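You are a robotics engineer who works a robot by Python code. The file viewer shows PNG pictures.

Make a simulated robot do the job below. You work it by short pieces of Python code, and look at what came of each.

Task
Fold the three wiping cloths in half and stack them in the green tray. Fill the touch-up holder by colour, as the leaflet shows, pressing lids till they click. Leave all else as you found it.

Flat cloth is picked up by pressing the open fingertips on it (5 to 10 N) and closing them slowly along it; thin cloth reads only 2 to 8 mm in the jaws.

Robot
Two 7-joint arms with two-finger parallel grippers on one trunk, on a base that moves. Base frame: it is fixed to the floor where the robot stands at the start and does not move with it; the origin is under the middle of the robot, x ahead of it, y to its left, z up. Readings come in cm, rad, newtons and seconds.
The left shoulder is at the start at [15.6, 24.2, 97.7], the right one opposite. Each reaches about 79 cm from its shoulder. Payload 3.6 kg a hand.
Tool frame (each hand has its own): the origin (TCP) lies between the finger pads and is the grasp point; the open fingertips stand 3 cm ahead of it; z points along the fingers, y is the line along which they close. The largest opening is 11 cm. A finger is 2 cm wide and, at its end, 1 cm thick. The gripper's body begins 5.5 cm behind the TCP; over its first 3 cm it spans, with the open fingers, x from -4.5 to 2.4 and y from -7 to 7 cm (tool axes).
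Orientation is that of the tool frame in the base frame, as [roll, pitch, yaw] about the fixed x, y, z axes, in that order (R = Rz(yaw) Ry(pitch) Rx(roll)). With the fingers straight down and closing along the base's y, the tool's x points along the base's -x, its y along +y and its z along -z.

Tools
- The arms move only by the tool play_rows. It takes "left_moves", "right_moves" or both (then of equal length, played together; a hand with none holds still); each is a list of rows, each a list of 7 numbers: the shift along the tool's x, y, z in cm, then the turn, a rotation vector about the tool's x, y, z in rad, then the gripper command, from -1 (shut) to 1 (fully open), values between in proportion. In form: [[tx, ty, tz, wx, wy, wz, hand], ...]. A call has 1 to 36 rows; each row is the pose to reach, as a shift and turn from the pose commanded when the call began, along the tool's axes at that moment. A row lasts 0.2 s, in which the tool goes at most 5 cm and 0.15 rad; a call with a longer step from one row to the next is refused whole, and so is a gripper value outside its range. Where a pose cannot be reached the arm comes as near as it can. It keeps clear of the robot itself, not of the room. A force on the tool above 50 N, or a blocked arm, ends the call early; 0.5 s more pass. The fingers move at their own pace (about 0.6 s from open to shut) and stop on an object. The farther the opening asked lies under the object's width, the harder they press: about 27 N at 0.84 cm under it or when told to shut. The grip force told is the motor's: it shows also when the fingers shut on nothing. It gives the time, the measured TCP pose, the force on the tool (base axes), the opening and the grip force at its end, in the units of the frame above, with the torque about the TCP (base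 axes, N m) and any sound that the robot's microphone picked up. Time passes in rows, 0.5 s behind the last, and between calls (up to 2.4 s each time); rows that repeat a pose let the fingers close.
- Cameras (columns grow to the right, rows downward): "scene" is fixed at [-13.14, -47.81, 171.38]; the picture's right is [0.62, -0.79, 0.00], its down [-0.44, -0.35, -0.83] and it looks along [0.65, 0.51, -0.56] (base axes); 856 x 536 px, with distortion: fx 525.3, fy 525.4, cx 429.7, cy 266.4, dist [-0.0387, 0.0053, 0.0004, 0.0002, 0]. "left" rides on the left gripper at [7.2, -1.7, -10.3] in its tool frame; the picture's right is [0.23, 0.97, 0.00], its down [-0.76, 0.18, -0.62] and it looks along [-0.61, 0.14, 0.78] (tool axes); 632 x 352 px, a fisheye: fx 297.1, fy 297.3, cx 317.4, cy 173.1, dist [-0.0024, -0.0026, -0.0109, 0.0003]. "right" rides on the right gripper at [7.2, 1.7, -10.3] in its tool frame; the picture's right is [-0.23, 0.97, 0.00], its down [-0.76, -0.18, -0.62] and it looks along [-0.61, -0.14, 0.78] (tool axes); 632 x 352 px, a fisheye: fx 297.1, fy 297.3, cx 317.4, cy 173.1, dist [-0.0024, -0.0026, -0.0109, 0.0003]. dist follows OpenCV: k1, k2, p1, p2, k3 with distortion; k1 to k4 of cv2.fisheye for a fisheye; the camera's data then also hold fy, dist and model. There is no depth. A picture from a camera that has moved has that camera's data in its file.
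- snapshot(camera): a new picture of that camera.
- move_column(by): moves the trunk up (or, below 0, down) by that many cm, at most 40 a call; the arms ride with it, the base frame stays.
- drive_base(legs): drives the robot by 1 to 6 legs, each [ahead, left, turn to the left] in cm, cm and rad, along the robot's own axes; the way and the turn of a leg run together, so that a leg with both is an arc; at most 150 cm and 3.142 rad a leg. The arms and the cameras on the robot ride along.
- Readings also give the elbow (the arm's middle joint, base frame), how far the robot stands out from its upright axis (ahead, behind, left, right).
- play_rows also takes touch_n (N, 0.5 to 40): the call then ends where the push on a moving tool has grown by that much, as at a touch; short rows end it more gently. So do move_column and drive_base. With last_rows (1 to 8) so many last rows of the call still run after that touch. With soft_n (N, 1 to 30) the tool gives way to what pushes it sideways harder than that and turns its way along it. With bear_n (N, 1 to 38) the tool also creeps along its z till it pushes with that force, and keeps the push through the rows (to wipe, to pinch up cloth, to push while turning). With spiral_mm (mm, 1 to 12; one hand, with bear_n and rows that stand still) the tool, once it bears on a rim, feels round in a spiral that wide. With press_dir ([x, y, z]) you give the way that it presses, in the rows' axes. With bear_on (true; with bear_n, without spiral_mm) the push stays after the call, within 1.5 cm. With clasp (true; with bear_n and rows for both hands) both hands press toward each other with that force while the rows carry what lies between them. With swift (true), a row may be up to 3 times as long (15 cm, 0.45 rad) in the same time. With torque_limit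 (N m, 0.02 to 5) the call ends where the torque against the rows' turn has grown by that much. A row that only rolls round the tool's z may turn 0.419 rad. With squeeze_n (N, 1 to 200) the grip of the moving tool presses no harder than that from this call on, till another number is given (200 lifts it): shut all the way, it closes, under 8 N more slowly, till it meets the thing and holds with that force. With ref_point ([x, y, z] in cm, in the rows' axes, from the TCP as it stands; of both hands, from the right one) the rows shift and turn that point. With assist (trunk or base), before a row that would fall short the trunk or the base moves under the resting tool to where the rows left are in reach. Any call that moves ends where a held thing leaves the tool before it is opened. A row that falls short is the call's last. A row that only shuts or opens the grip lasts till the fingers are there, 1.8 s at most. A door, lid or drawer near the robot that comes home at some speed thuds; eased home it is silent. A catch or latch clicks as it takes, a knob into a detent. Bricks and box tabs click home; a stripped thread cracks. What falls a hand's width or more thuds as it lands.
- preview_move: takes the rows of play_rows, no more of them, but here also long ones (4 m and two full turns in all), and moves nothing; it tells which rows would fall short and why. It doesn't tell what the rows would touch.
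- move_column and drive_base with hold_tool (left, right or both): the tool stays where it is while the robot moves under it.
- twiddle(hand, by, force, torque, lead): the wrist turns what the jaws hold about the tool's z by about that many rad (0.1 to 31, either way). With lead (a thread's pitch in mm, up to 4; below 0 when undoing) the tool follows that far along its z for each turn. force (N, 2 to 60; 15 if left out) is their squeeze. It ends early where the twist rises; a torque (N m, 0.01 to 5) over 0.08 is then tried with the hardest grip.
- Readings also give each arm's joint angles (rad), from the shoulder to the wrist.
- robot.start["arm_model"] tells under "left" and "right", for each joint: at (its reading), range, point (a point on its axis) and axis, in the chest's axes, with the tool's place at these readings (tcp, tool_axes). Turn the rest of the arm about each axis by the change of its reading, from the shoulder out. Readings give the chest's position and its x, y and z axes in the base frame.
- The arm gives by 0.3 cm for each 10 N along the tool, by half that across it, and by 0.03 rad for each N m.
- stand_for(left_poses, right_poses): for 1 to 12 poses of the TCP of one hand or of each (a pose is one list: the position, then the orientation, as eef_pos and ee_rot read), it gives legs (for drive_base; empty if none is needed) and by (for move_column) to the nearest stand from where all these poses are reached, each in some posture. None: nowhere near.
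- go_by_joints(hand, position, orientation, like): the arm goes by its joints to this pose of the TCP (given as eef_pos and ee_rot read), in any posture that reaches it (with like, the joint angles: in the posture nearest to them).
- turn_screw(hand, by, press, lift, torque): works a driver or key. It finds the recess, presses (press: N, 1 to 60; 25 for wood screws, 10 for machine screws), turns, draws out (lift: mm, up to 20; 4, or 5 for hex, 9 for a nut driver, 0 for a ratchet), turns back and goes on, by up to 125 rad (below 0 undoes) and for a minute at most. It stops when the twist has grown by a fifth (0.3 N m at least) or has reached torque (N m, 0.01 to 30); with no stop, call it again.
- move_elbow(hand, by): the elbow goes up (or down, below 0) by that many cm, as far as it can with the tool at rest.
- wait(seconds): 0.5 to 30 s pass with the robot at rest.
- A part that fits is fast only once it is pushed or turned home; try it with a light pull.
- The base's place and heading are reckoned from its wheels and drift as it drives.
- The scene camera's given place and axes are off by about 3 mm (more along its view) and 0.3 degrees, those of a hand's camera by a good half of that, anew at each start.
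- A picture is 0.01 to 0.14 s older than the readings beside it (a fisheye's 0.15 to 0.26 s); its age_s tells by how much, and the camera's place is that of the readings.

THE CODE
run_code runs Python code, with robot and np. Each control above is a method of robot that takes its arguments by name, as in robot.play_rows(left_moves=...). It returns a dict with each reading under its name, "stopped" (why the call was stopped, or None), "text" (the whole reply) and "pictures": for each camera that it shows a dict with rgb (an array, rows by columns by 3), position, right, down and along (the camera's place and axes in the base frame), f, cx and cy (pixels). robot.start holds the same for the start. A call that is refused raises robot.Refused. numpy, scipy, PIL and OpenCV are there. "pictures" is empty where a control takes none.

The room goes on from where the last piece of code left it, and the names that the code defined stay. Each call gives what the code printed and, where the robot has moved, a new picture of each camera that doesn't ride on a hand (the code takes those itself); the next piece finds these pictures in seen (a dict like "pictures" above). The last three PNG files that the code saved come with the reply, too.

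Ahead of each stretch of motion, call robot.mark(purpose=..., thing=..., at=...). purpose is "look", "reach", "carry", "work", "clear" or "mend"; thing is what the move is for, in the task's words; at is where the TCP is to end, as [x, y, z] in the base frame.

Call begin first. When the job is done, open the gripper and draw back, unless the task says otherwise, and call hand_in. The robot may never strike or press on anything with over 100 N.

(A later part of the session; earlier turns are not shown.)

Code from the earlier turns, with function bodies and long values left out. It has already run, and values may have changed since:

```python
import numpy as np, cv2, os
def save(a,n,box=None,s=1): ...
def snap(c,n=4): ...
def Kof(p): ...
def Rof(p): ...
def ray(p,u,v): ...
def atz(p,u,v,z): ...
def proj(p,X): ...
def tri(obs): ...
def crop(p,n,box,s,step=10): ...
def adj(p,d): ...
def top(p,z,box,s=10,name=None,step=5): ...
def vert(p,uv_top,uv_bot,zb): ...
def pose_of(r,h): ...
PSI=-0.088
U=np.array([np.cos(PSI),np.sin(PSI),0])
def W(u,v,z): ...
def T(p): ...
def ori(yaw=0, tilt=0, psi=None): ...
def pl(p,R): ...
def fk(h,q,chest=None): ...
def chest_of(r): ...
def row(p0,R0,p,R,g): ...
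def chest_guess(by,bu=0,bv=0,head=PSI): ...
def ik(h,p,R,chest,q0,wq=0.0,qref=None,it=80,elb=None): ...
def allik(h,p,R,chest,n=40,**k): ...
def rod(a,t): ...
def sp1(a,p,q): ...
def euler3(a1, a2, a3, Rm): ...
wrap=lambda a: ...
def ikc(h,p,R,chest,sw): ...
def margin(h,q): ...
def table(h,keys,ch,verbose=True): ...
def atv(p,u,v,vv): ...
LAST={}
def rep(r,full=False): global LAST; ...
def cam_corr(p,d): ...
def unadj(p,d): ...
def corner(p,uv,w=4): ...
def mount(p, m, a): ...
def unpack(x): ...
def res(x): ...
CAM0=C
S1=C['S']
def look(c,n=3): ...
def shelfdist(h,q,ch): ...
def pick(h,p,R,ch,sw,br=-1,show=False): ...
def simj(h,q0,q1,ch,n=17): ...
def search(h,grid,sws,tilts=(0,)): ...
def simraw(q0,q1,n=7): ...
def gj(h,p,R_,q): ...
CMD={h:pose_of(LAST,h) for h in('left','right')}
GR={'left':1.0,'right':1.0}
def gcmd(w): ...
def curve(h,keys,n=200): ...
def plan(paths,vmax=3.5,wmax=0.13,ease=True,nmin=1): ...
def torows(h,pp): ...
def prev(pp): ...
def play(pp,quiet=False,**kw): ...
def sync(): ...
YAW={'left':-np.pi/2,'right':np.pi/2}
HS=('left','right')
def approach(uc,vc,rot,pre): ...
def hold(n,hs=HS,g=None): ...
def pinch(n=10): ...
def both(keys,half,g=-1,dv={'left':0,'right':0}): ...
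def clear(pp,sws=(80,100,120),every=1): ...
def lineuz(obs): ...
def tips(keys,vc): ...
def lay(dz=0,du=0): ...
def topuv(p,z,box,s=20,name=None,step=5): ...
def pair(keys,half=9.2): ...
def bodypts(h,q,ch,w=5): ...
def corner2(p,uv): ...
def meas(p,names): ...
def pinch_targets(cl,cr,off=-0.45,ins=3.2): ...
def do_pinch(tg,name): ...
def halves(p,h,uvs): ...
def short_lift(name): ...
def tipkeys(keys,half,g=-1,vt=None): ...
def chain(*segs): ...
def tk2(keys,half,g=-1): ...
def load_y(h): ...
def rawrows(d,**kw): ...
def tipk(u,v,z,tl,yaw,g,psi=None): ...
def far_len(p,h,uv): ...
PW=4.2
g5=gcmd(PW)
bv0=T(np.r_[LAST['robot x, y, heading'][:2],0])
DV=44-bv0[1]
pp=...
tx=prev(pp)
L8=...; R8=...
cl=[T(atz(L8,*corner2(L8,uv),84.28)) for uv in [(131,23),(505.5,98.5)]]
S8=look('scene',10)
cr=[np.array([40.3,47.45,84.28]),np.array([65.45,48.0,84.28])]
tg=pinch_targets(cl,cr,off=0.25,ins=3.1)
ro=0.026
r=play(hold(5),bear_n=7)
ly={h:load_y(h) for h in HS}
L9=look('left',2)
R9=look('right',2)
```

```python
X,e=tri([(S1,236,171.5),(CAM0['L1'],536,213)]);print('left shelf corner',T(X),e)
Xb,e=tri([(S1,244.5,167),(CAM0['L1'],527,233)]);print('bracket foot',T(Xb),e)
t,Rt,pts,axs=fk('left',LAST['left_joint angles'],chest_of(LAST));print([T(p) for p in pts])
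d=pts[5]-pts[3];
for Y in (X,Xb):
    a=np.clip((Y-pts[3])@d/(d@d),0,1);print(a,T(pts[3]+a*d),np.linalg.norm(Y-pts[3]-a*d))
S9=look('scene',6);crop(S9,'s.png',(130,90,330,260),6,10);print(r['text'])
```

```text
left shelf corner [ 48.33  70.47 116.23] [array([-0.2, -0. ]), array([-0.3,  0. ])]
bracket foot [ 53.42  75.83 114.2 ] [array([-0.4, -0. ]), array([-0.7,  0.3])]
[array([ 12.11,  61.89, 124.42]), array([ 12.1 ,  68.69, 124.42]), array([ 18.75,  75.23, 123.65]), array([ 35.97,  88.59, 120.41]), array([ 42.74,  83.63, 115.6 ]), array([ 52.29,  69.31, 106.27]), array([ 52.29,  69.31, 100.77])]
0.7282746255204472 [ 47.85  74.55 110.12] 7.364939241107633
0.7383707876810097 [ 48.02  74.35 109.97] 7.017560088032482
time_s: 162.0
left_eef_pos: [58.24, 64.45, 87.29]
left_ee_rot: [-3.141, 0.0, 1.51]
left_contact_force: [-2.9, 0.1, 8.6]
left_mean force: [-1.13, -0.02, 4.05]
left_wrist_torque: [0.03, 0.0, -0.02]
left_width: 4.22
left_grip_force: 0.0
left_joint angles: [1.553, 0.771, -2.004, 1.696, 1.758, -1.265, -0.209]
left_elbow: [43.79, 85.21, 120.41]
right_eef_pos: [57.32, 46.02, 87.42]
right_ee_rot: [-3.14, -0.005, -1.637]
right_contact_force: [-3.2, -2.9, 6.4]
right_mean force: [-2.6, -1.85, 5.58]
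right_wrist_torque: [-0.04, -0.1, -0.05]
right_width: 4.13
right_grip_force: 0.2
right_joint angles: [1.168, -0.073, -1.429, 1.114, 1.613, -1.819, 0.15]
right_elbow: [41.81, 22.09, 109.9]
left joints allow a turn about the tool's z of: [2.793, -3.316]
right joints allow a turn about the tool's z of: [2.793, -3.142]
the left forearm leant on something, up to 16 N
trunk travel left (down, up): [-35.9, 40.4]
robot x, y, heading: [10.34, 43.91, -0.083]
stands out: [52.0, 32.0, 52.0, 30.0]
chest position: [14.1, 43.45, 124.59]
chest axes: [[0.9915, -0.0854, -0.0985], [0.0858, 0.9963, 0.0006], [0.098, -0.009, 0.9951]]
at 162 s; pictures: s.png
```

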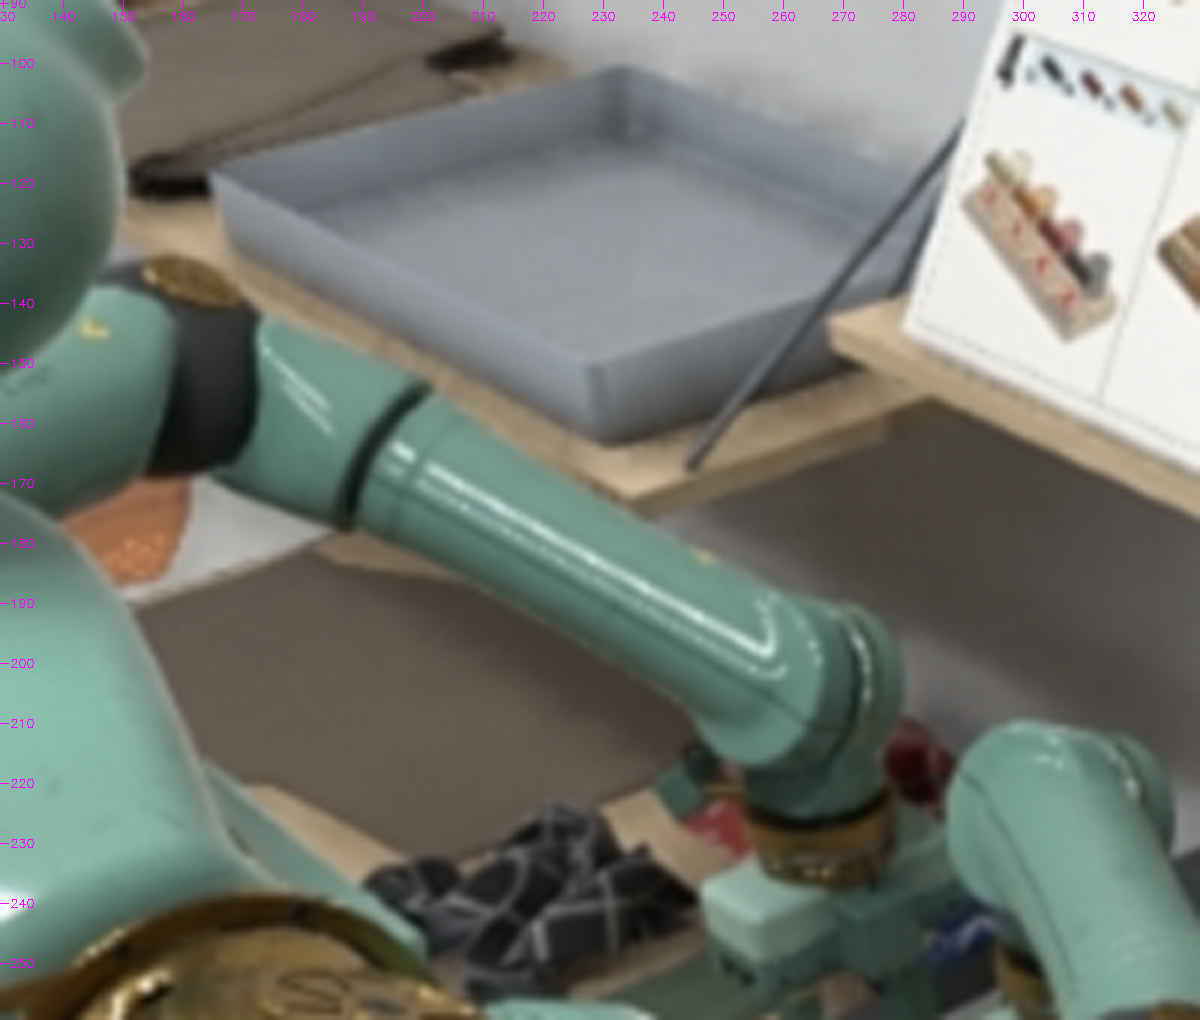

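```python
def atu(p,u,v,uu):
    d=ray(p,u,v);o=p['position'];return o+d*(uu-o@U)/(d@U)
vb=T(atu(S1,281,136,81.0));print('bracket on wall',vb)
ft=T(atv(S1,244.5,167,vb[1]));print('foot',ft);cn=T(atz(S1,234.5,172,ft[2]));print('corner',cn)
LSH=cn+[0,.8,0]
def lshdist(h,q,ch):
    t,Rt,pts,axs=fk(h,q,ch);best=1e9
    for a,b in ((pts[3],pts[4]),(pts[4],pts[5]),(pts[5],t-Rt[:,2]*10)):
        for f in np.linspace(0,1,15):
            u,v,z=T(a*(1-f)+b*f);best=min(best,np.linalg.norm([max(LSH[0]-u,0),max(LSH[1]-v,0),max(LSH[2]-1.6-z,z-LSH[2],0)]))
    return round(best,1)
ch=chest_of(LAST);p,R_=pose_of(LAST,'left');print('now',lshdist('left',LAST['left_joint angles'],ch))
for sw in range(40,141,10):
    q=pick('left',p,R_,ch,sw)
    if q is not None: print(sw,T(fk('left',q,ch)[2][3]),lshdist('left',q,ch),round(margin('left',q),2))
```

```text
bracket on wall [ 81.   100.99 108.84]
foot [ 66.05 100.99 102.61]
corner [ 61.83  99.88 102.61]
now 28.5
40 [ 27.07  82.09 100.38] 31.9 0.5
50 [ 28.06  84.63 102.68] 30.9 0.66
60 [ 29.23  86.7  105.35] 29.9 0.81
70 [ 30.54  88.23 108.3 ] 28.9 0.82
80 [ 31.94  89.17 111.44] 28.2 0.82
90 [ 33.39  89.51 114.68] 27.9 0.82
100 [ 34.86  89.22 117.93] 28.1 0.75
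110 [ 36.29  88.32 121.07] 28.7 0.51
120 [ 37.64  86.83 124.02] 29.6 0.3
130 [ 38.87  84.8  126.69] 30.6 0.11
140 [ 39.95  82.3  128.99] 31.6 -0.05
at 162 s; pictures: none, as the robot has not moved
```

```python
for vv in (76,79,82):
    LSH=T(atv(S1,234.5,172,vv))+[-.2,.8,0];print(LSH,'now',lshdist('left',LAST['left_joint angles'],ch),[(sw,float(lshdist('left',pick('left',p,R_,ch,sw),ch))) for sw in range(50,141,15)])
    print('   L1 pixel',proj(CAM0['L1'],atv(S1,234.5,172,vv)).round(1))
print(T(LAST['left_elbow']))
```

```text
[ 50.36  76.8  113.65] now 3.1 [(50, 8.4), (65, 7.3), (80, 5.9), (95, 4.2), (110, 2.8), (125, 2.4), (140, 3.0)]
   L1 pixel [[537.9 217.2]]
[ 51.78  79.8  112.26] now 5.4 [(50, 9.8), (65, 8.6), (80, 7.1), (95, 5.9), (110, 5.3), (125, 5.4), (140, 6.5)]
   L1 pixel [[538.1 220. ]]
[ 53.19  82.8  110.87] now 8.3 [(50, 12.2), (65, 10.8), (80, 9.5), (95, 8.6), (110, 8.3), (125, 8.8), (140, 10.1)]
   L1 pixel [[538.2 222.4]]
[ 36.13  88.73 120.41]
at 162 s; pictures: none, as the robot has not moved
```

```python
LSH=np.array([50.3,76.8,113.6])
robot.mark(purpose='mend',thing='white wiping cloth',at=LAST['left_eef_pos'])
r=rep(robot.move_elbow(hand='left',by=-12));print(lshdist('left',LAST['left_joint angles'],chest_of(LAST)))
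print({h:load_y(h) for h in HS})
L9=look('left',2);R9=look('right',2)
for p,h,uvs in ((L9,'left',[(94,36),(528,129)]),(R9,'right',[(544,44),(111,136)])):
    halves(p,h,uvs)
```

```text
t 163.6 stopped: None
  left uvz [52.39 69.47 87.29] F [-1.4, 3.5, 9.1] w 4.21 g 0.1 q [ 0.93  0.77 -1.11  1.7   1.64 -1.86 -0.13] elb [ 30.93  88.66 108.81]
  right uvz [53.07 50.91 87.42] F [-1.6, -1.7, 5.7] w 4.13 g 0.0 q [ 1.17 -0.07 -1.43  1.12  1.61 -1.82  0.15] elb [ 39.7   25.58 109.81]
6.5
{'left': np.float64(0.9180003853515509), 'right': np.float64(-2.562027926703666)}
left [array([39.59, 72.52, 84.28]), array([64.86, 73.11, 84.28])] near 12.73 far 12.55 m -0.17
right [array([39.88, 47.82, 84.28]), array([65.96, 48.43, 84.28])] near 13.26 far 12.83 m -0.43
at 164 s; pictures: scene
```

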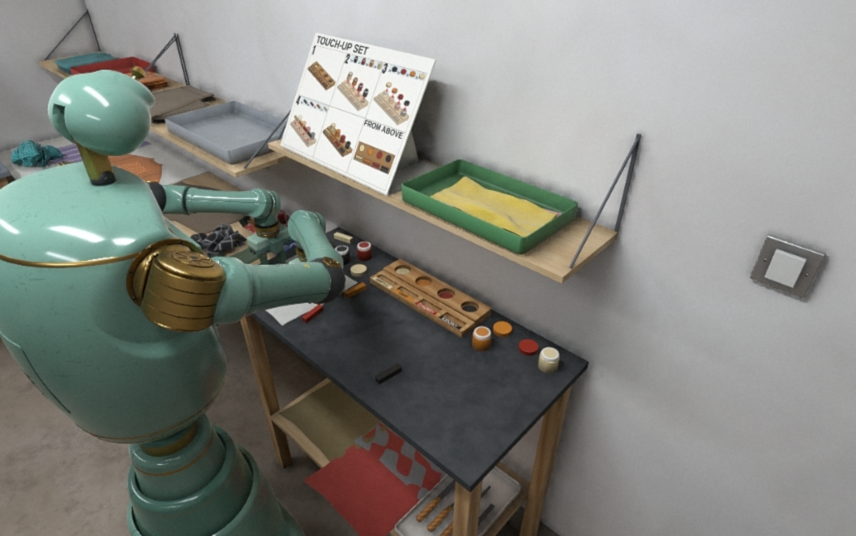

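```python
robot.mark(purpose='work',thing='white wiping cloth',at=LAST['right_eef_pos'])
r=rawrows({'left':[[0,0,0,-.003,0,0,GR['left']]]*3,'right':[[0,0,0,.015,0,0,GR['right']]]*3},bear_n=7)
print({h:load_y(h) for h in HS},r['right_ee_rot'])
```

```text
t 164.5 stopped: None
   left_mean force : [-1.14, 3.01, 7.01]
   right_mean force : [-2.34, -1.57, 6.82]
   left joints allow a turn about the tool's z of : [2.793, -3.142]
   right joints allow a turn about the tool's z of : [2.793, -3.142]
  left uvz [52.4  69.47 87.29] F [-2.2, 3.1, 9.2] w 4.21 g 0.1 q [ 0.93  0.77 -1.12  1.7   1.64 -1.87 -0.13] elb [ 30.94  88.56 108.8 ]
  right uvz [53.06 50.92 87.42] F [-0.6, -1.0, 4.7] w 4.18 g 0.0 q [ 1.17 -0.07 -1.43  1.13  1.6  -1.82  0.16] elb [ 39.7   25.47 109.82]
{'left': np.float64(1.492507356595183), 'right': np.float64(2.002193553525197)} [-3.129, -0.005, -1.635]
at 165 s; pictures: scene
```

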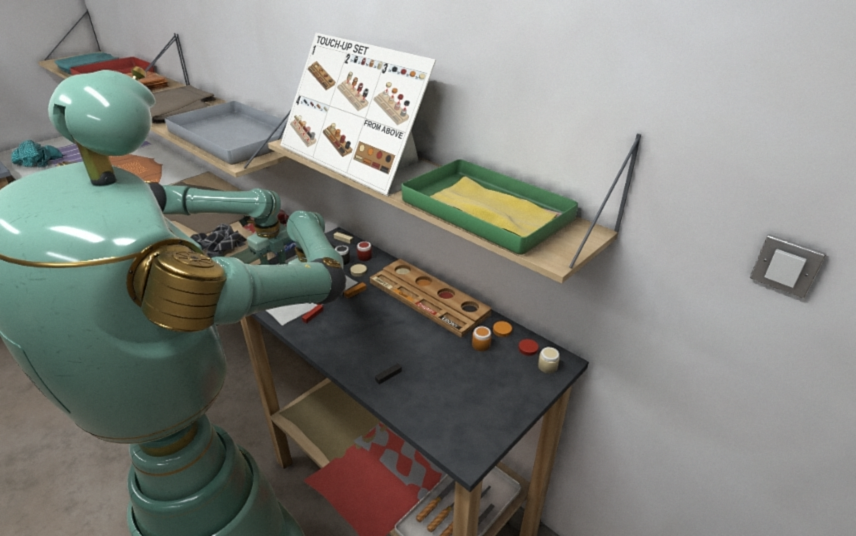

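```python
gs=[GR['left']]+[gcmd(w) for w in (3.6,3.0,2.4,1.8,1.25,0,0)]
r=rawrows({'left':[[0,0,0,-.004,0,0,g] for g in gs],'right':[[0,0,0,-.005,0,0,g] for g in gs]},bear_n=7)
L9=look('left',3);R9=look('right',3);save(L9,'l.png',s=2);save(R9,'r.png',s=2)
```

```text
t 172.2 stopped: None
   left_mean force : [0.17, 0.51, 6.98]
   right_mean force : [-2.12, -0.27, 7.01]
   left joints allow a turn about the tool's z of : [2.793, -3.142]
   right joints allow a turn about the tool's z of : [2.793, -3.142]
  left uvz [52.45 69.42 87.31] F [0.0, 0.3, 5.8] w 0.22 g 26.4 q [ 0.92  0.77 -1.11  1.71  1.63 -1.86 -0.13] elb [ 30.93  88.65 108.79]
  right uvz [53.12 50.97 87.41] F [-2.1, -0.4, 5.8] w 0.5 g 3.3 q [ 1.17 -0.07 -1.43  1.13  1.61 -1.81  0.15] elb [ 39.72  25.48 109.71]
at 172 s; pictures: scene, l.png, r.png
```

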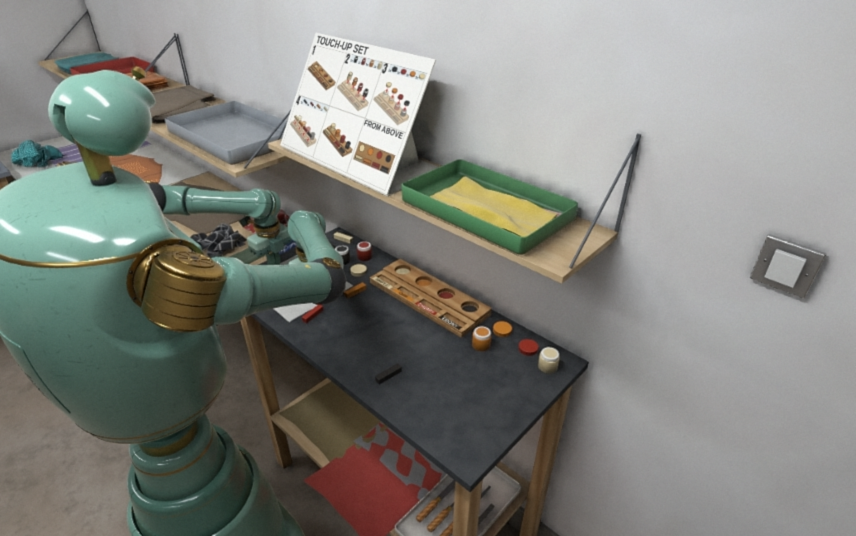

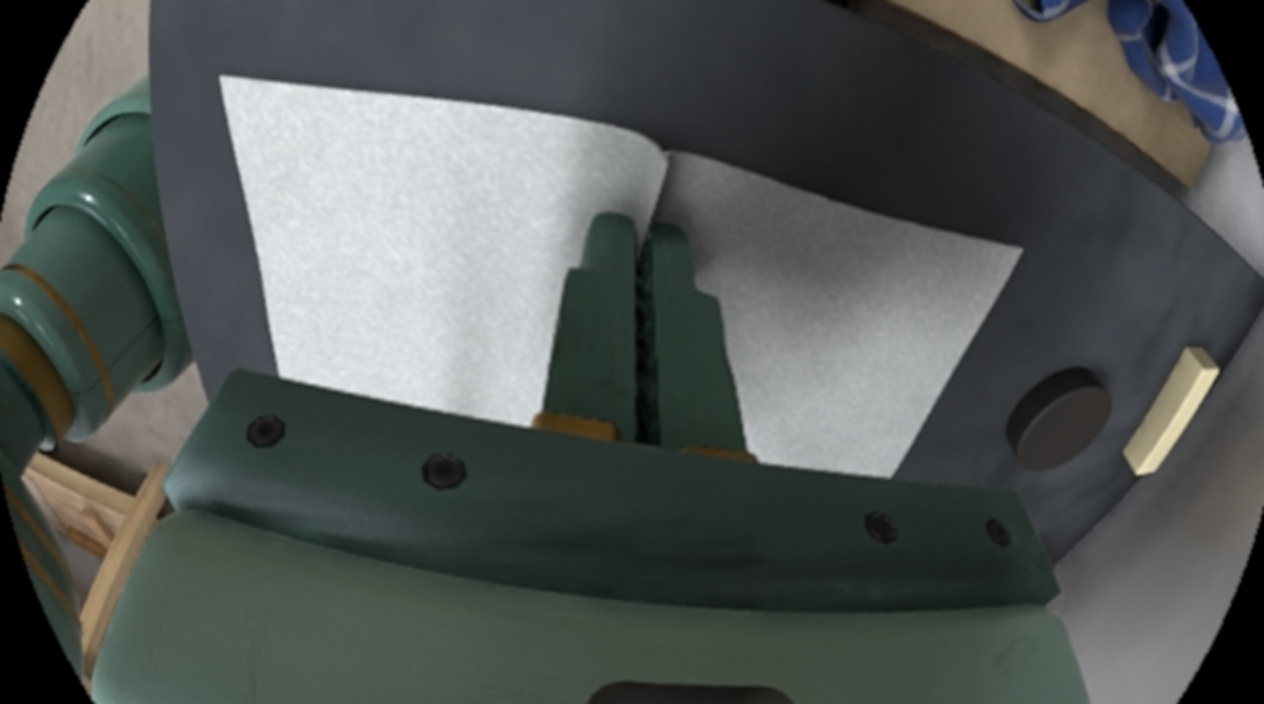

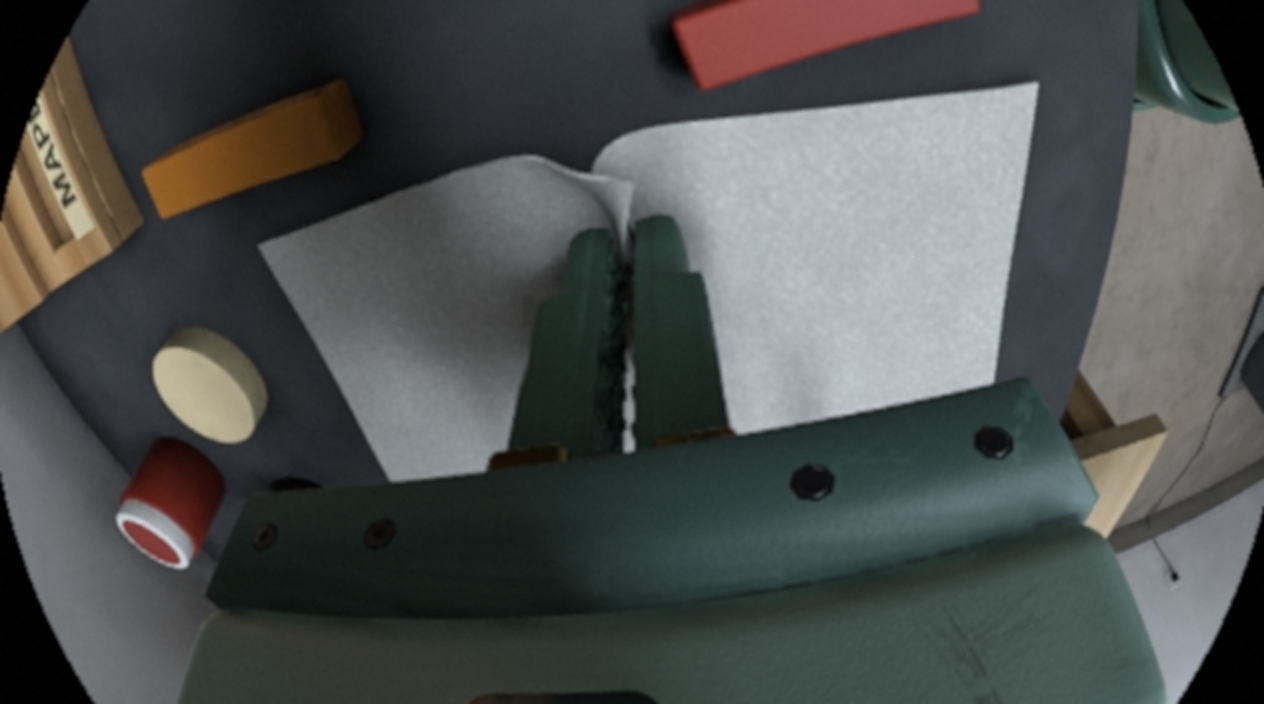

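```python
halves(L9,'left',[(110,38),(511,124)]);halves(R9,'right',[(519,41.5),(129,122.5)])
p,R_=pose_of(LAST,'left');ch=chest_of(LAST)
print([(sw,lshdist('left',pick('left',p+[0,0,3],R_,ch,sw),ch)) for sw in (60,72,85,100)])
ok=short_lift('white wiping cloth');print(ok,lshdist('left',LAST['left_joint angles'],chest_of(LAST)))
L9=look('left',3);R9=look('right',3);save(L9,'l.png',s=2);save(R9,'r.png',s=2)
```

```text
left [array([40.89, 72.38, 84.28]), array([63.47, 72.88, 84.28])] near 11.49 far 11.09 m -0.4
right [array([41.92, 47.73, 84.28]), array([64.09, 48.22, 84.28])] near 11.27 far 10.91 m -0.36
[(60, np.float64(5.5)), (72, np.float64(4.4)), (85, np.float64(3.4)), (100, np.float64(2.6))]
t 174.2 stopped: None
   left joints allow a turn about the tool's z of : [2.967, -3.142]
   right joints allow a turn about the tool's z of : [2.793, -3.142]
  left uvz [52.48 69.39 90.02] F [-0.1, -0.9, -0.1] w 0.22 g 27.2 q [ 0.98  0.79 -1.12  1.76  1.71 -1.92 -0.07] elb [ 31.29  89.19 110.11]
  right uvz [52.99 50.86 90.17] F [-0.2, 0.7, -0.1] w 0.22 g 27.2 q [ 1.21 -0.04 -1.42  1.2   1.68 -1.89  0.23] elb [ 40.39  24.75 110.99]
True 4.6
at 174 s; pictures: scene, l.png, r.png
```

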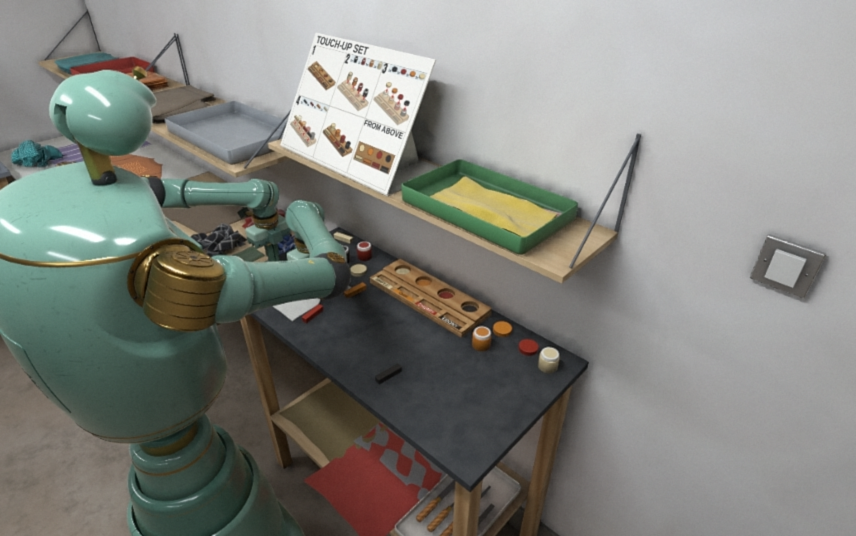

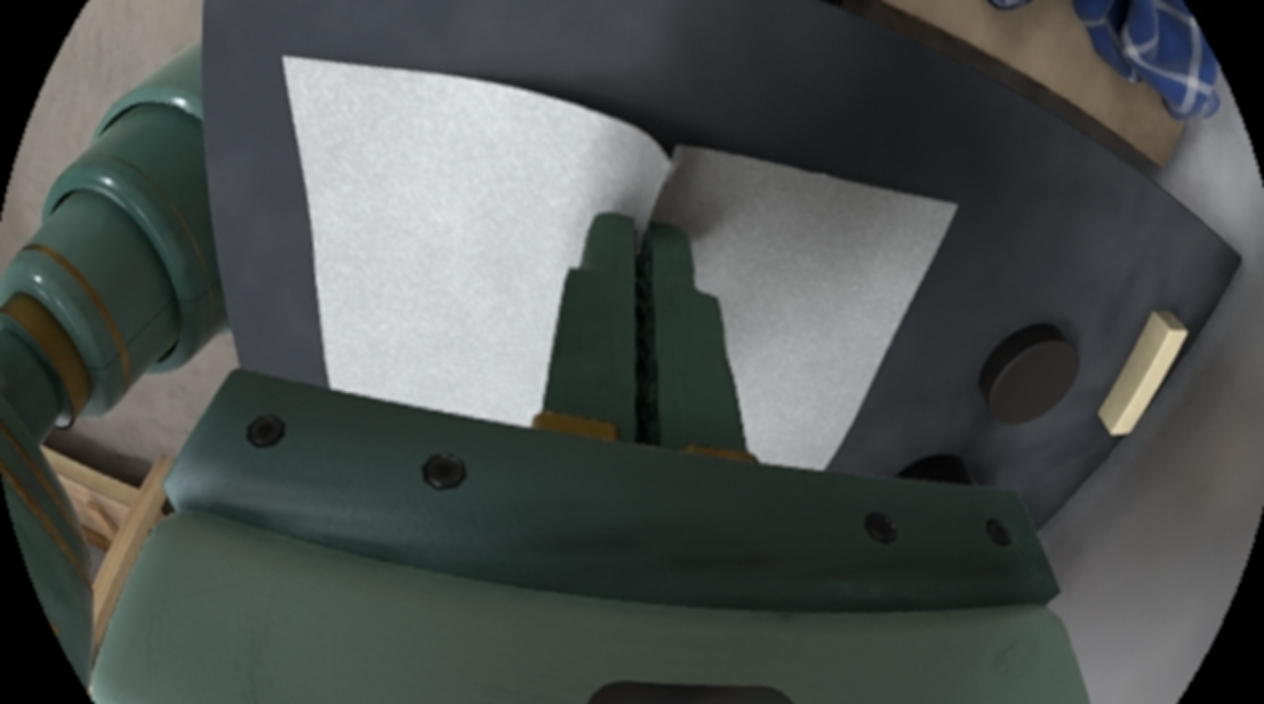

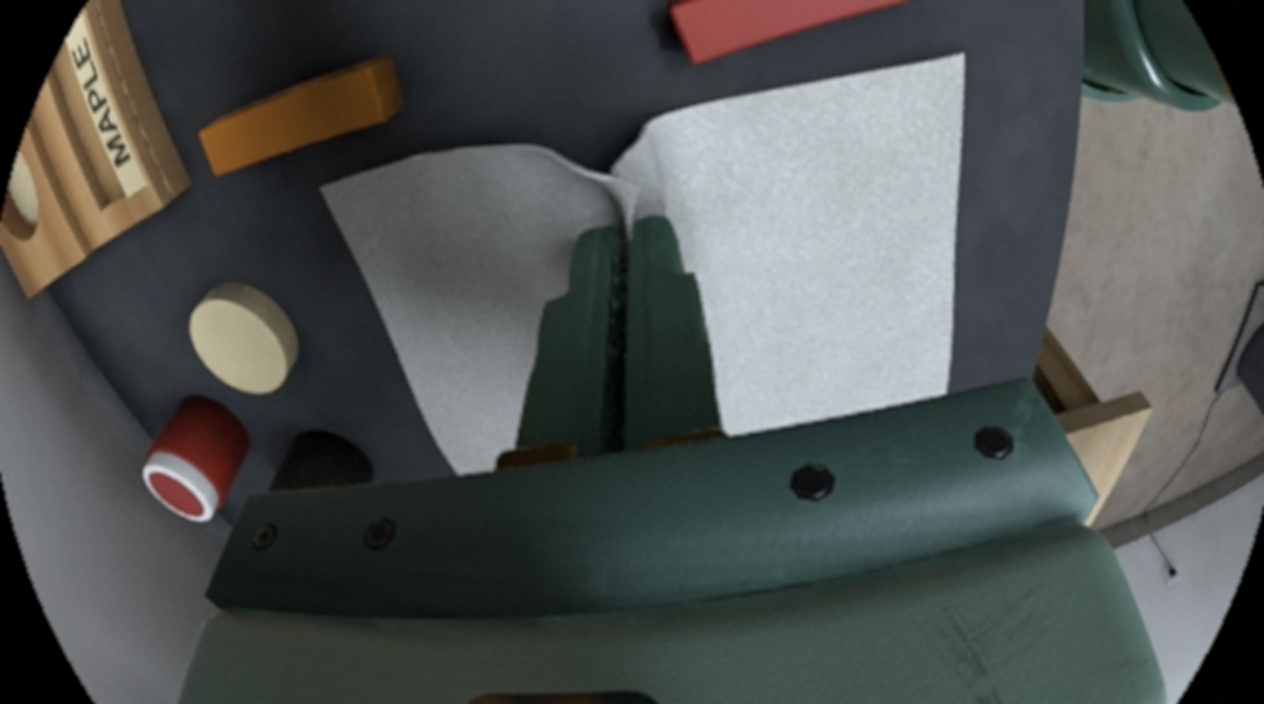

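```python
halves(L9,'left',[(141.5,28.5),(479,102.5)]);halves(R9,'right',[(482,26.5),(160,93.5)])
sync();HF=np.linalg.norm((CMD['left'][0]-CMD['right'][0])[:2])/2;mid=T((CMD['left'][0]+CMD['right'][0])/2);print(HF,mid)
def lshcam(p,R_):
    u,v,z=T(p+R_.apply([8.3,-1.7,-11.8]));return round(np.linalg.norm([max(LSH[0]-u,0),max(LSH[1]-v,0),max(LSH[2]-1.6-z,z-LSH[2],0)])-2.4,1)
pp=plan(pair([(51.6,59.9,92,.2,.02,-1),(50,58.5,96.5,.48,.01,-1),(49.5,55.5,103,.62,0,-1)],HF),vmax=2.2,wmax=.1)
print(prev(pp));ch=chest_of(LAST)
for sw in (65,80,100):
    print(sw,[float(lshdist('left',q,ch)) if q is not None else None for q in [pick('left',p,R_,ch,sw) for p,R_,g in pp['left']]])
print([float(lshcam(p,R_)) for p,R_,g in pp['left']])
```

```text
left [array([41.35, 72.25, 84.28]), array([62.52, 72.63, 84.28])] near 11.08 far 10.1 m -0.98
right [array([42.63, 47.49, 84.28]), array([62.89, 47.84, 84.28])] near 10.42 far 9.85 m -0.57
9.266935847409329 [52.74 60.13 90.1 ]
every row is in reach
65 [5.5, 6.4, 7.6, 9.3, 11.0, 11.9, 12.4, 12.8, 13.5, 13.8]
80 [4.3, 5.5, 7.0, 8.8, 10.6, 11.9, 12.4, 12.8, 13.5, 13.8]
100 [3.2, 4.8, 6.4, 8.2, 10.0, 11.6, 12.4, 12.8, 13.5, 13.8]
[7.5, 7.1, 6.8, 6.7, 6.9, 7.0, 6.8, 6.9, 7.2, 7.4]
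at 174 s; pictures: scene
```

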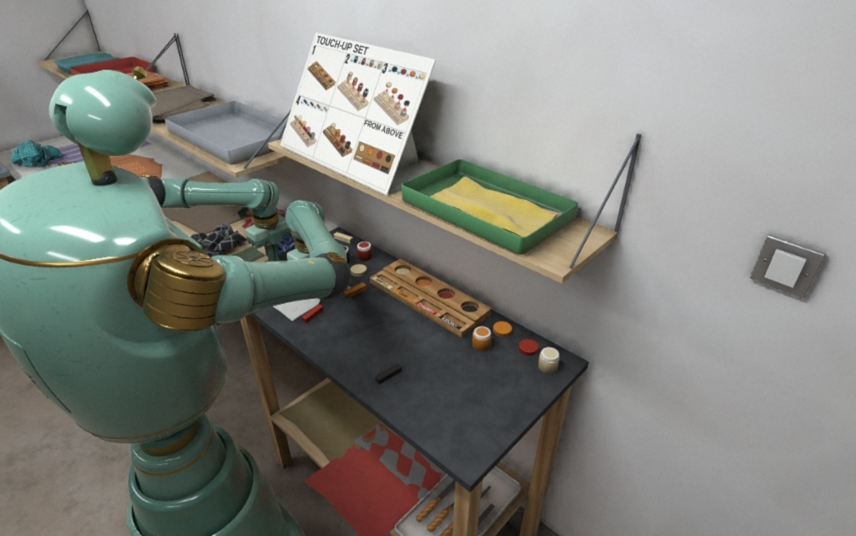

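```python
HF-=0.04
pp=plan(pair([(51.6,60.1,92,.2,.025,-1),(50,60,96.5,.48,.02,-1),(49.5,58.5,101.5,.6,.01,-1),(49.5,54,105,.65,0,-1)],HF),vmax=2.4,wmax=.1)
tx=prev(pp);print(tx,[float(lshcam(p,R_)) for p,R_,g in pp['left']])
if tx.startswith('every'):
    robot.mark(purpose='carry',thing='white wiping cloth',at=W(65,17,124.5).tolist())
    r=play(pp)
    b0=T(np.r_[LAST['robot x, y, heading'][:2],0]);hd=LAST['robot x, y, heading'][2]-PSI;DV=14.5-b0[1]
    r=rep(robot.drive_base(legs=[[float(DV*np.sin(hd)),float(DV*np.cos(hd)),0]]),True);sync()
    mid=T((CMD['left'][0]+CMD['right'][0])/2);print(mid)
    VT=7.9
    pp=plan(pair([(51,17,113,.85,0,-1),(52.2,11.5,124,1.05,0,-1),(53.8,8.4,134,1.1,0,-1),(58,VT,138.5,1.1,0,-1)],HF),vmax=3.2,wmax=.12)
    tx=prev(pp);print(len(pp['left']),tx)
    if tx.startswith('every'): r=play(pp)
L5=look('left',1);R5=look('right',1);save(L5,'l.png',s=2);save(R5,'r.png',s=2)
```

```text
every row is in reach [7.5, 7.1, 6.9, 6.8, 7.0, 7.0, 6.7, 6.9, 7.2, 7.9, 8.3]
t 176.8 stopped: None
   left joints allow a turn about the tool's z of : [3.491, -2.618]
   right joints allow a turn about the tool's z of : [1.92, -3.84]
  left uvz [ 49.45  63.33 105.03] F [0.2, -0.3, -0.2] w 0.22 g 27.0 q [ 1.06  0.85 -1.08  2.43  1.4  -2.14  0.46] elb [ 31.48  90.53 112.49]
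  right uvz [ 49.47  44.74 105.  ] F [-0.5, -2.5, 0.8] w 0.22 g 26.4 q [ 1.5   0.23 -1.56  2.08  1.57 -2.24  0.99] elb [ 43.04  16.36 119.01]
t 179.5 stopped: None
  left uvz [ 49.35  33.08 105.06] F [0.0, -0.5, -0.4] w 0.22 g 27.0 q [ 1.06  0.85 -1.08  2.43  1.4  -2.14  0.46] elb [ 31.33  60.3  112.49]
  right uvz [ 49.43  14.49 105.  ] F [-0.6, -2.5, 1.1] w 0.22 g 26.6 q [ 1.5   0.23 -1.56  2.08  1.56 -2.23  0.99] elb [ 43.1  -13.98 119.  ]
   {'robot x, y, heading': [8.23, 13.74, -0.079], 'stands out': [46.0, 32.0, 53.0, 34.0], 'chest position': [11.64, 13.24, 124.51], 'chest axes': [[0.9915, -0.0819, -0.1006], [0.0824, 0.9966, 0.0007], [0.1002, -0.0089, 0.9949]], 'trunk travel left (down, up)': [-35.8, 40.5]}
[ 49.39  23.78 105.03]
14 every row is in reach
t 183.2 stopped: None
   left joints allow a turn about the tool's z of : [3.665, -2.443]
   right joints allow a turn about the tool's z of : [2.618, -3.491]
  left uvz [ 58.05  17.2  138.47] F [0.4, -1.2, -0.2] w 0.22 g 27.0 q [ 1.93  0.21 -1.09  1.77  1.7  -2.41  0.56] elb [ 41.79  42.84 133.49]
  right uvz [ 57.95  -1.24 138.52] F [-0.3, -3.3, 1.1] w 0.22 g 26.5 q [ 1.92  0.62 -1.04  1.99  1.73 -2.23  0.34] elb [ 38.21 -25.84 132.09]
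at 184 s; pictures: scene, l.png, r.png
```

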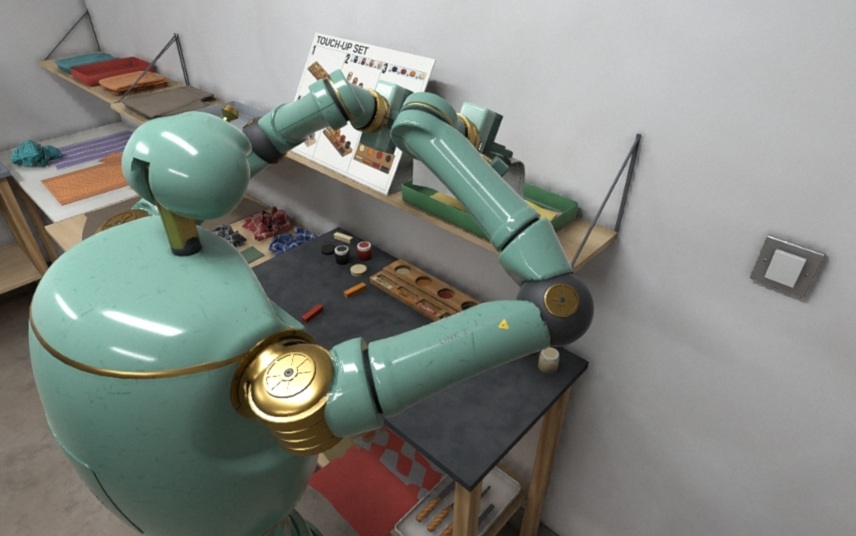

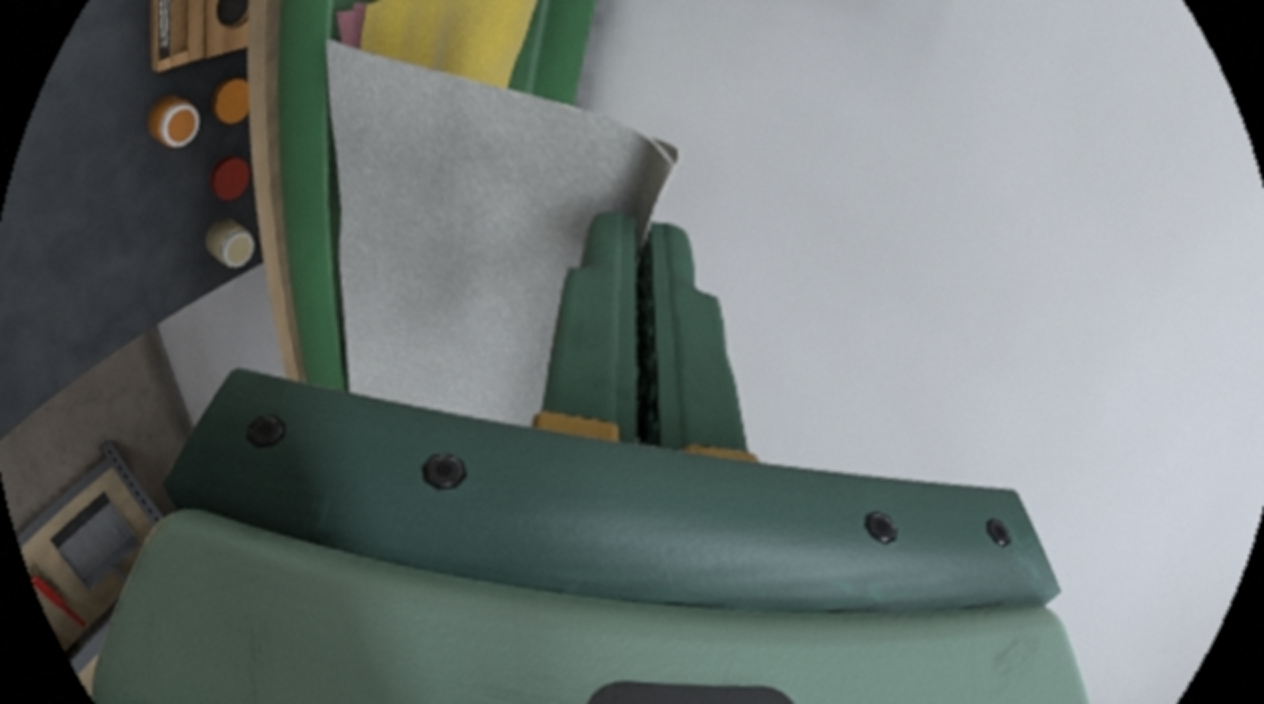

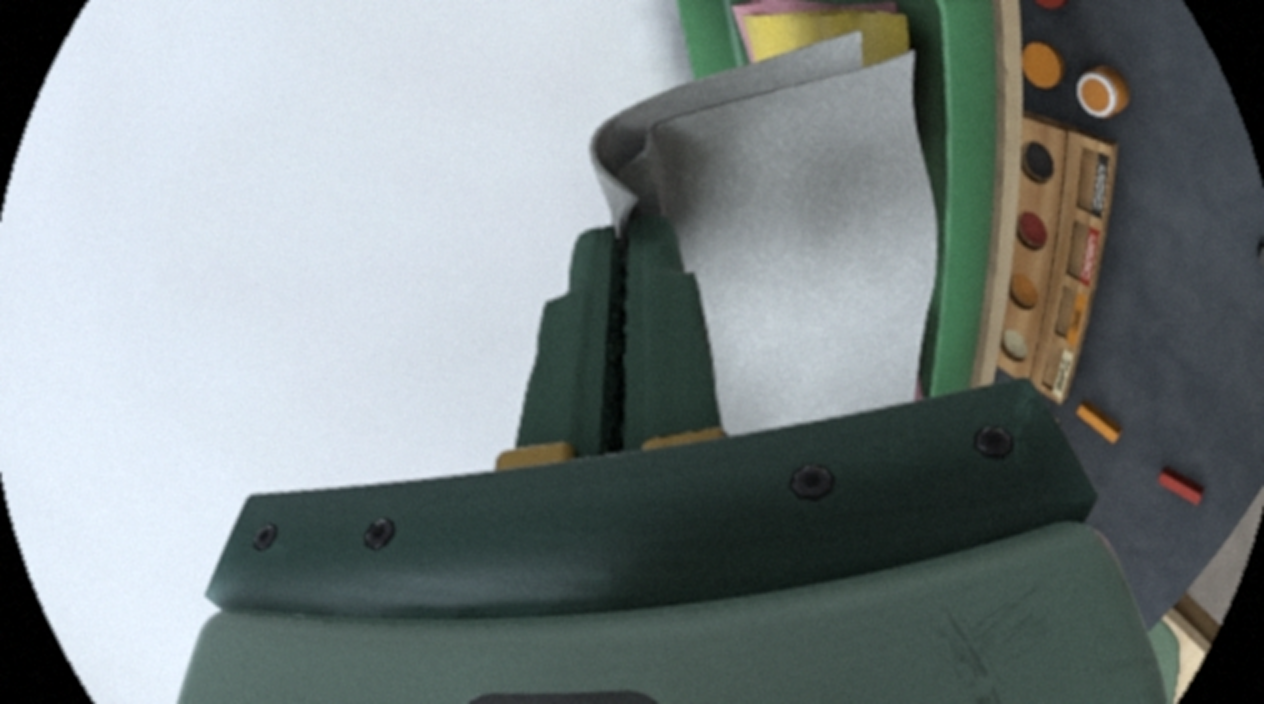

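```python
import inspect
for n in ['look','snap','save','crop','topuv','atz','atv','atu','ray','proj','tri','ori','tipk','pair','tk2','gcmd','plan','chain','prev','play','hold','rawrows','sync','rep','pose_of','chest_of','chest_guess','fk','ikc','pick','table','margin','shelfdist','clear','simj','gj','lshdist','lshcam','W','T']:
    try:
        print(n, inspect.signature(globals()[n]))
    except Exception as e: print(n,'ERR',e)
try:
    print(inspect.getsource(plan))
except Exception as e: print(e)
print(CMD, GR, HS, HF, VT)
p=look('scene',3); save(p,'s.png',None,1.5) if False else None
print(type(p), p.keys())
```

```text
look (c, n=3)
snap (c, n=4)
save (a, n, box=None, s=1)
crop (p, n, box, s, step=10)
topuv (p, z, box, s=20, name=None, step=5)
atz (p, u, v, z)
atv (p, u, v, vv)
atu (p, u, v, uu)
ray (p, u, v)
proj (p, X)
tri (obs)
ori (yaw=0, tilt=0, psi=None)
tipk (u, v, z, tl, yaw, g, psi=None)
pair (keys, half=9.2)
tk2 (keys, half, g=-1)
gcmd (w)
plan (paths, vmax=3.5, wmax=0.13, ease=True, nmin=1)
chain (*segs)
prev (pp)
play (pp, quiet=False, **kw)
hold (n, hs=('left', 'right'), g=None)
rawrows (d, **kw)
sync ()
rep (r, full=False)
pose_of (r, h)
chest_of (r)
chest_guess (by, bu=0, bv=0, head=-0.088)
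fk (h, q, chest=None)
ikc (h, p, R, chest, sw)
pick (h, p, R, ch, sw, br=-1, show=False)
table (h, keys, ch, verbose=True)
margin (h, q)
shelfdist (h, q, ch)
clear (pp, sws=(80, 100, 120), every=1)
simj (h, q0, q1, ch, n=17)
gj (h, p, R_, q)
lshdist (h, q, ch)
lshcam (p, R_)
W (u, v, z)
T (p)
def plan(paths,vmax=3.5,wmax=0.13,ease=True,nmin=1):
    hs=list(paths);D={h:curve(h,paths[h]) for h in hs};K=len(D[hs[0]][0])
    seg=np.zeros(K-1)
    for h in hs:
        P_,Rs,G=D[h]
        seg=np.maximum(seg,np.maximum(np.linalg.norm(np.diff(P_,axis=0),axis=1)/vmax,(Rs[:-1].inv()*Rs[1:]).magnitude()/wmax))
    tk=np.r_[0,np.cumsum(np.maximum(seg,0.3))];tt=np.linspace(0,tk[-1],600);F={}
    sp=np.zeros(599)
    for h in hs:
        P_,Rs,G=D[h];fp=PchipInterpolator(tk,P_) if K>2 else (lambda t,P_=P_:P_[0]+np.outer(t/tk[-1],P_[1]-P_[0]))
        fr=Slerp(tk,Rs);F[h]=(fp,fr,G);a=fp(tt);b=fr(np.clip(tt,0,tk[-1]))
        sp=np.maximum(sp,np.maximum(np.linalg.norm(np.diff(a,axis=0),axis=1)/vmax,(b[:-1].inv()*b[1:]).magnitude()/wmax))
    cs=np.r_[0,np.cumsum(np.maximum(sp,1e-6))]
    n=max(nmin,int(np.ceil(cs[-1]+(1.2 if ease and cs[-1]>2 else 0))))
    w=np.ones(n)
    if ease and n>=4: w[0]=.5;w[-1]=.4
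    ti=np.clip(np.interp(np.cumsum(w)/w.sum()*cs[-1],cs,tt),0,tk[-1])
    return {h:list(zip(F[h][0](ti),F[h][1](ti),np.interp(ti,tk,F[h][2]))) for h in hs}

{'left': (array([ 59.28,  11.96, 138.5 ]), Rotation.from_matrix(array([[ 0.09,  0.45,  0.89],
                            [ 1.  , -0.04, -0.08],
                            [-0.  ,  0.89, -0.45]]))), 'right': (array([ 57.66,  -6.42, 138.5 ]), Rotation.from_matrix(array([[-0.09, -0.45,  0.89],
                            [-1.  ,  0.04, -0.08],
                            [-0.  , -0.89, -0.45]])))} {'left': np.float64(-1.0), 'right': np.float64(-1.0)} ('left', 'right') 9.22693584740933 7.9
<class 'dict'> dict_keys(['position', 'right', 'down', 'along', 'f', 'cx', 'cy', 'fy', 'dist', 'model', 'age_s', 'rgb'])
at 185 s; pictures: none, as the robot has not moved
```

```python
dz=0.7
ppa=chain((tk2([(67,VT,137.5,1.1),(74.5,VT,134.9,1.1),(78.4,VT,133.9,1.1)],HF),dict(vmax=2.3),1))
print(len(ppa['left']),prev(ppa))
robot.mark(purpose='carry',thing='white wiping cloth',at=[float(x) for x in W(65,VT,124.8)])
r=play(ppa)
pl=look('left',2);pr=look('right',2);ps=look('scene',2)
save(np.vstack([pl['rgb'],pr['rgb']]),'h.png',None,1.5)
c=proj(ps,W(72,8,124))[0];print(c)
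save(ps['rgb'],'s.png',(int(c[0]-130),int(c[1]-110),int(c[0]+130),int(c[1]+70)),4)
```

```text
11 every row is in reach
t 187.5 stopped: None
   left joints allow a turn about the tool's z of : [2.793, -3.665]
   right joints allow a turn about the tool's z of : [4.189, -2.793]
  left uvz [ 75.73  17.2  135.2 ] F [0.1, -2.1, -0.1] w 0.22 g 26.4 q [ 1.82  0.04 -1.07  1.05  1.07 -1.65 -0.21] elb [ 42.98  37.23 130.2 ]
  right uvz [ 75.75  -1.14 135.24] F [-0.3, -2.4, 1.3] w 0.22 g 27.0 q [ 1.75  0.38 -1.01  1.32  1.16 -1.66 -0.32] elb [ 42.22 -18.96 128.11]
[492.29 187.71]
at 190 s; pictures: scene, h.png, s.png
```

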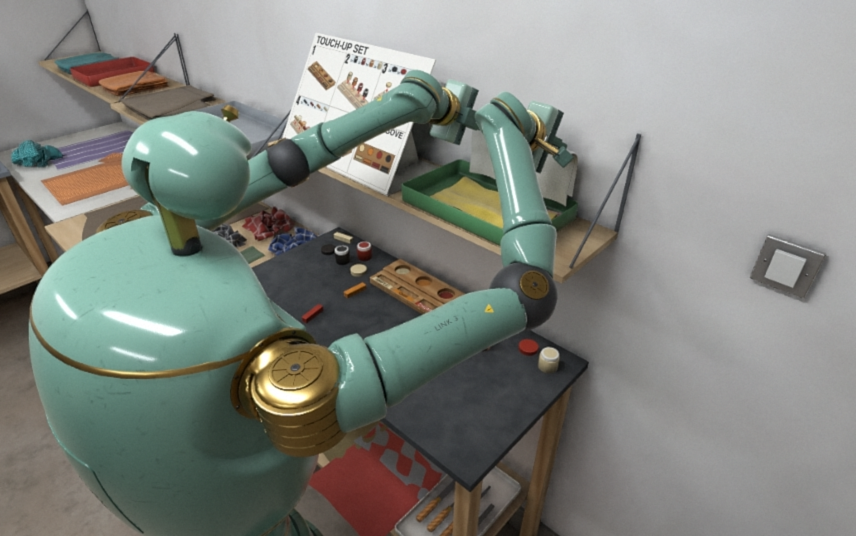

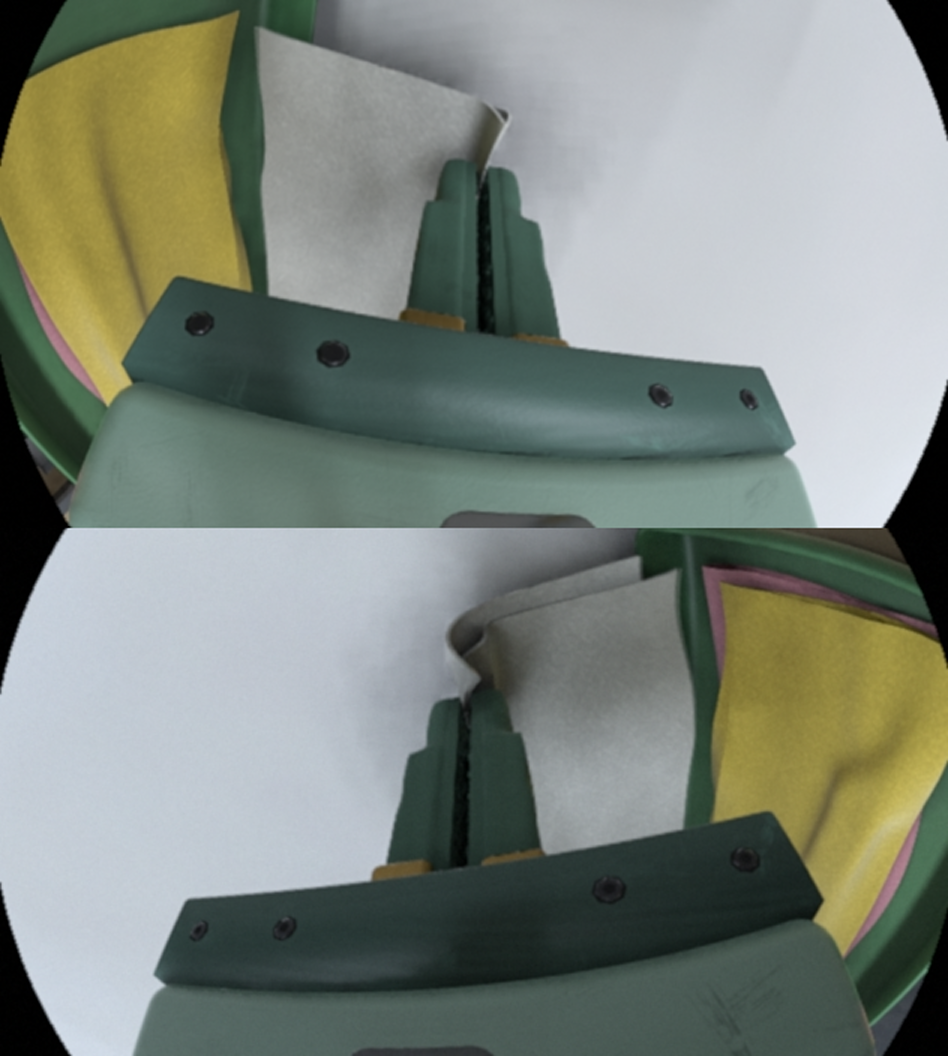

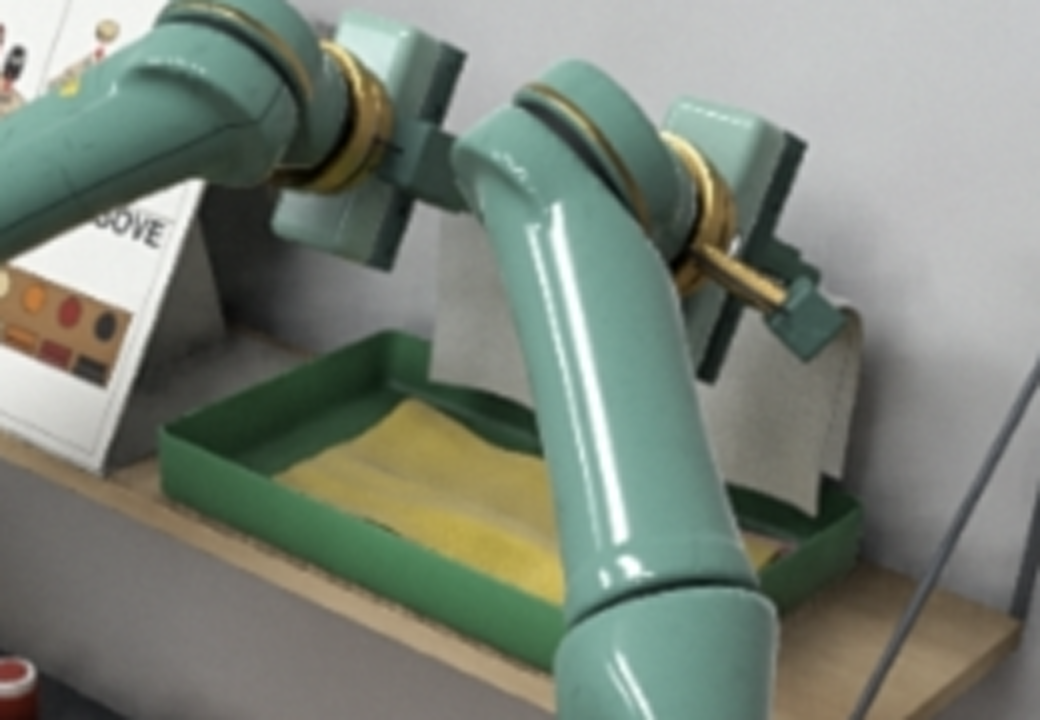

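```python
for nm,obs in {'nearR':[(ps,362+818/4,77+515/4),(pr,678/1.5,(570-528)/1.5)],'farR':[(ps,362+838/4,77+478/4),(pr,640/1.5,(556-528)/1.5)],'nearL':[(ps,362+430/4,77+380/4),(pl,256/1.5,27/1.5)],'yelL':[(ps,362+412/4,77+399/4),(pl,238/1.5,11/1.5)]}.items():
    X,e=tri(obs);print(nm,T(X),e)
```

```text
nearR [ 81.52  -3.42 120.31] [array([-3.7,  0.2]), array([-5.4, -8.1])]
farR [ 82.07  -4.2  122.43] [array([-2.5,  0.6]), array([-4.8, -5. ])]
nearL [ 79.36  20.07 121.17] [array([-0.7,  0.6]), array([2.7, 1.2])]
yelL [ 78.9   20.84 120.  ] [array([-0.3,  0.2]), array([1. , 0.5])]
at 190 s; pictures: none, as the robot has not moved
```

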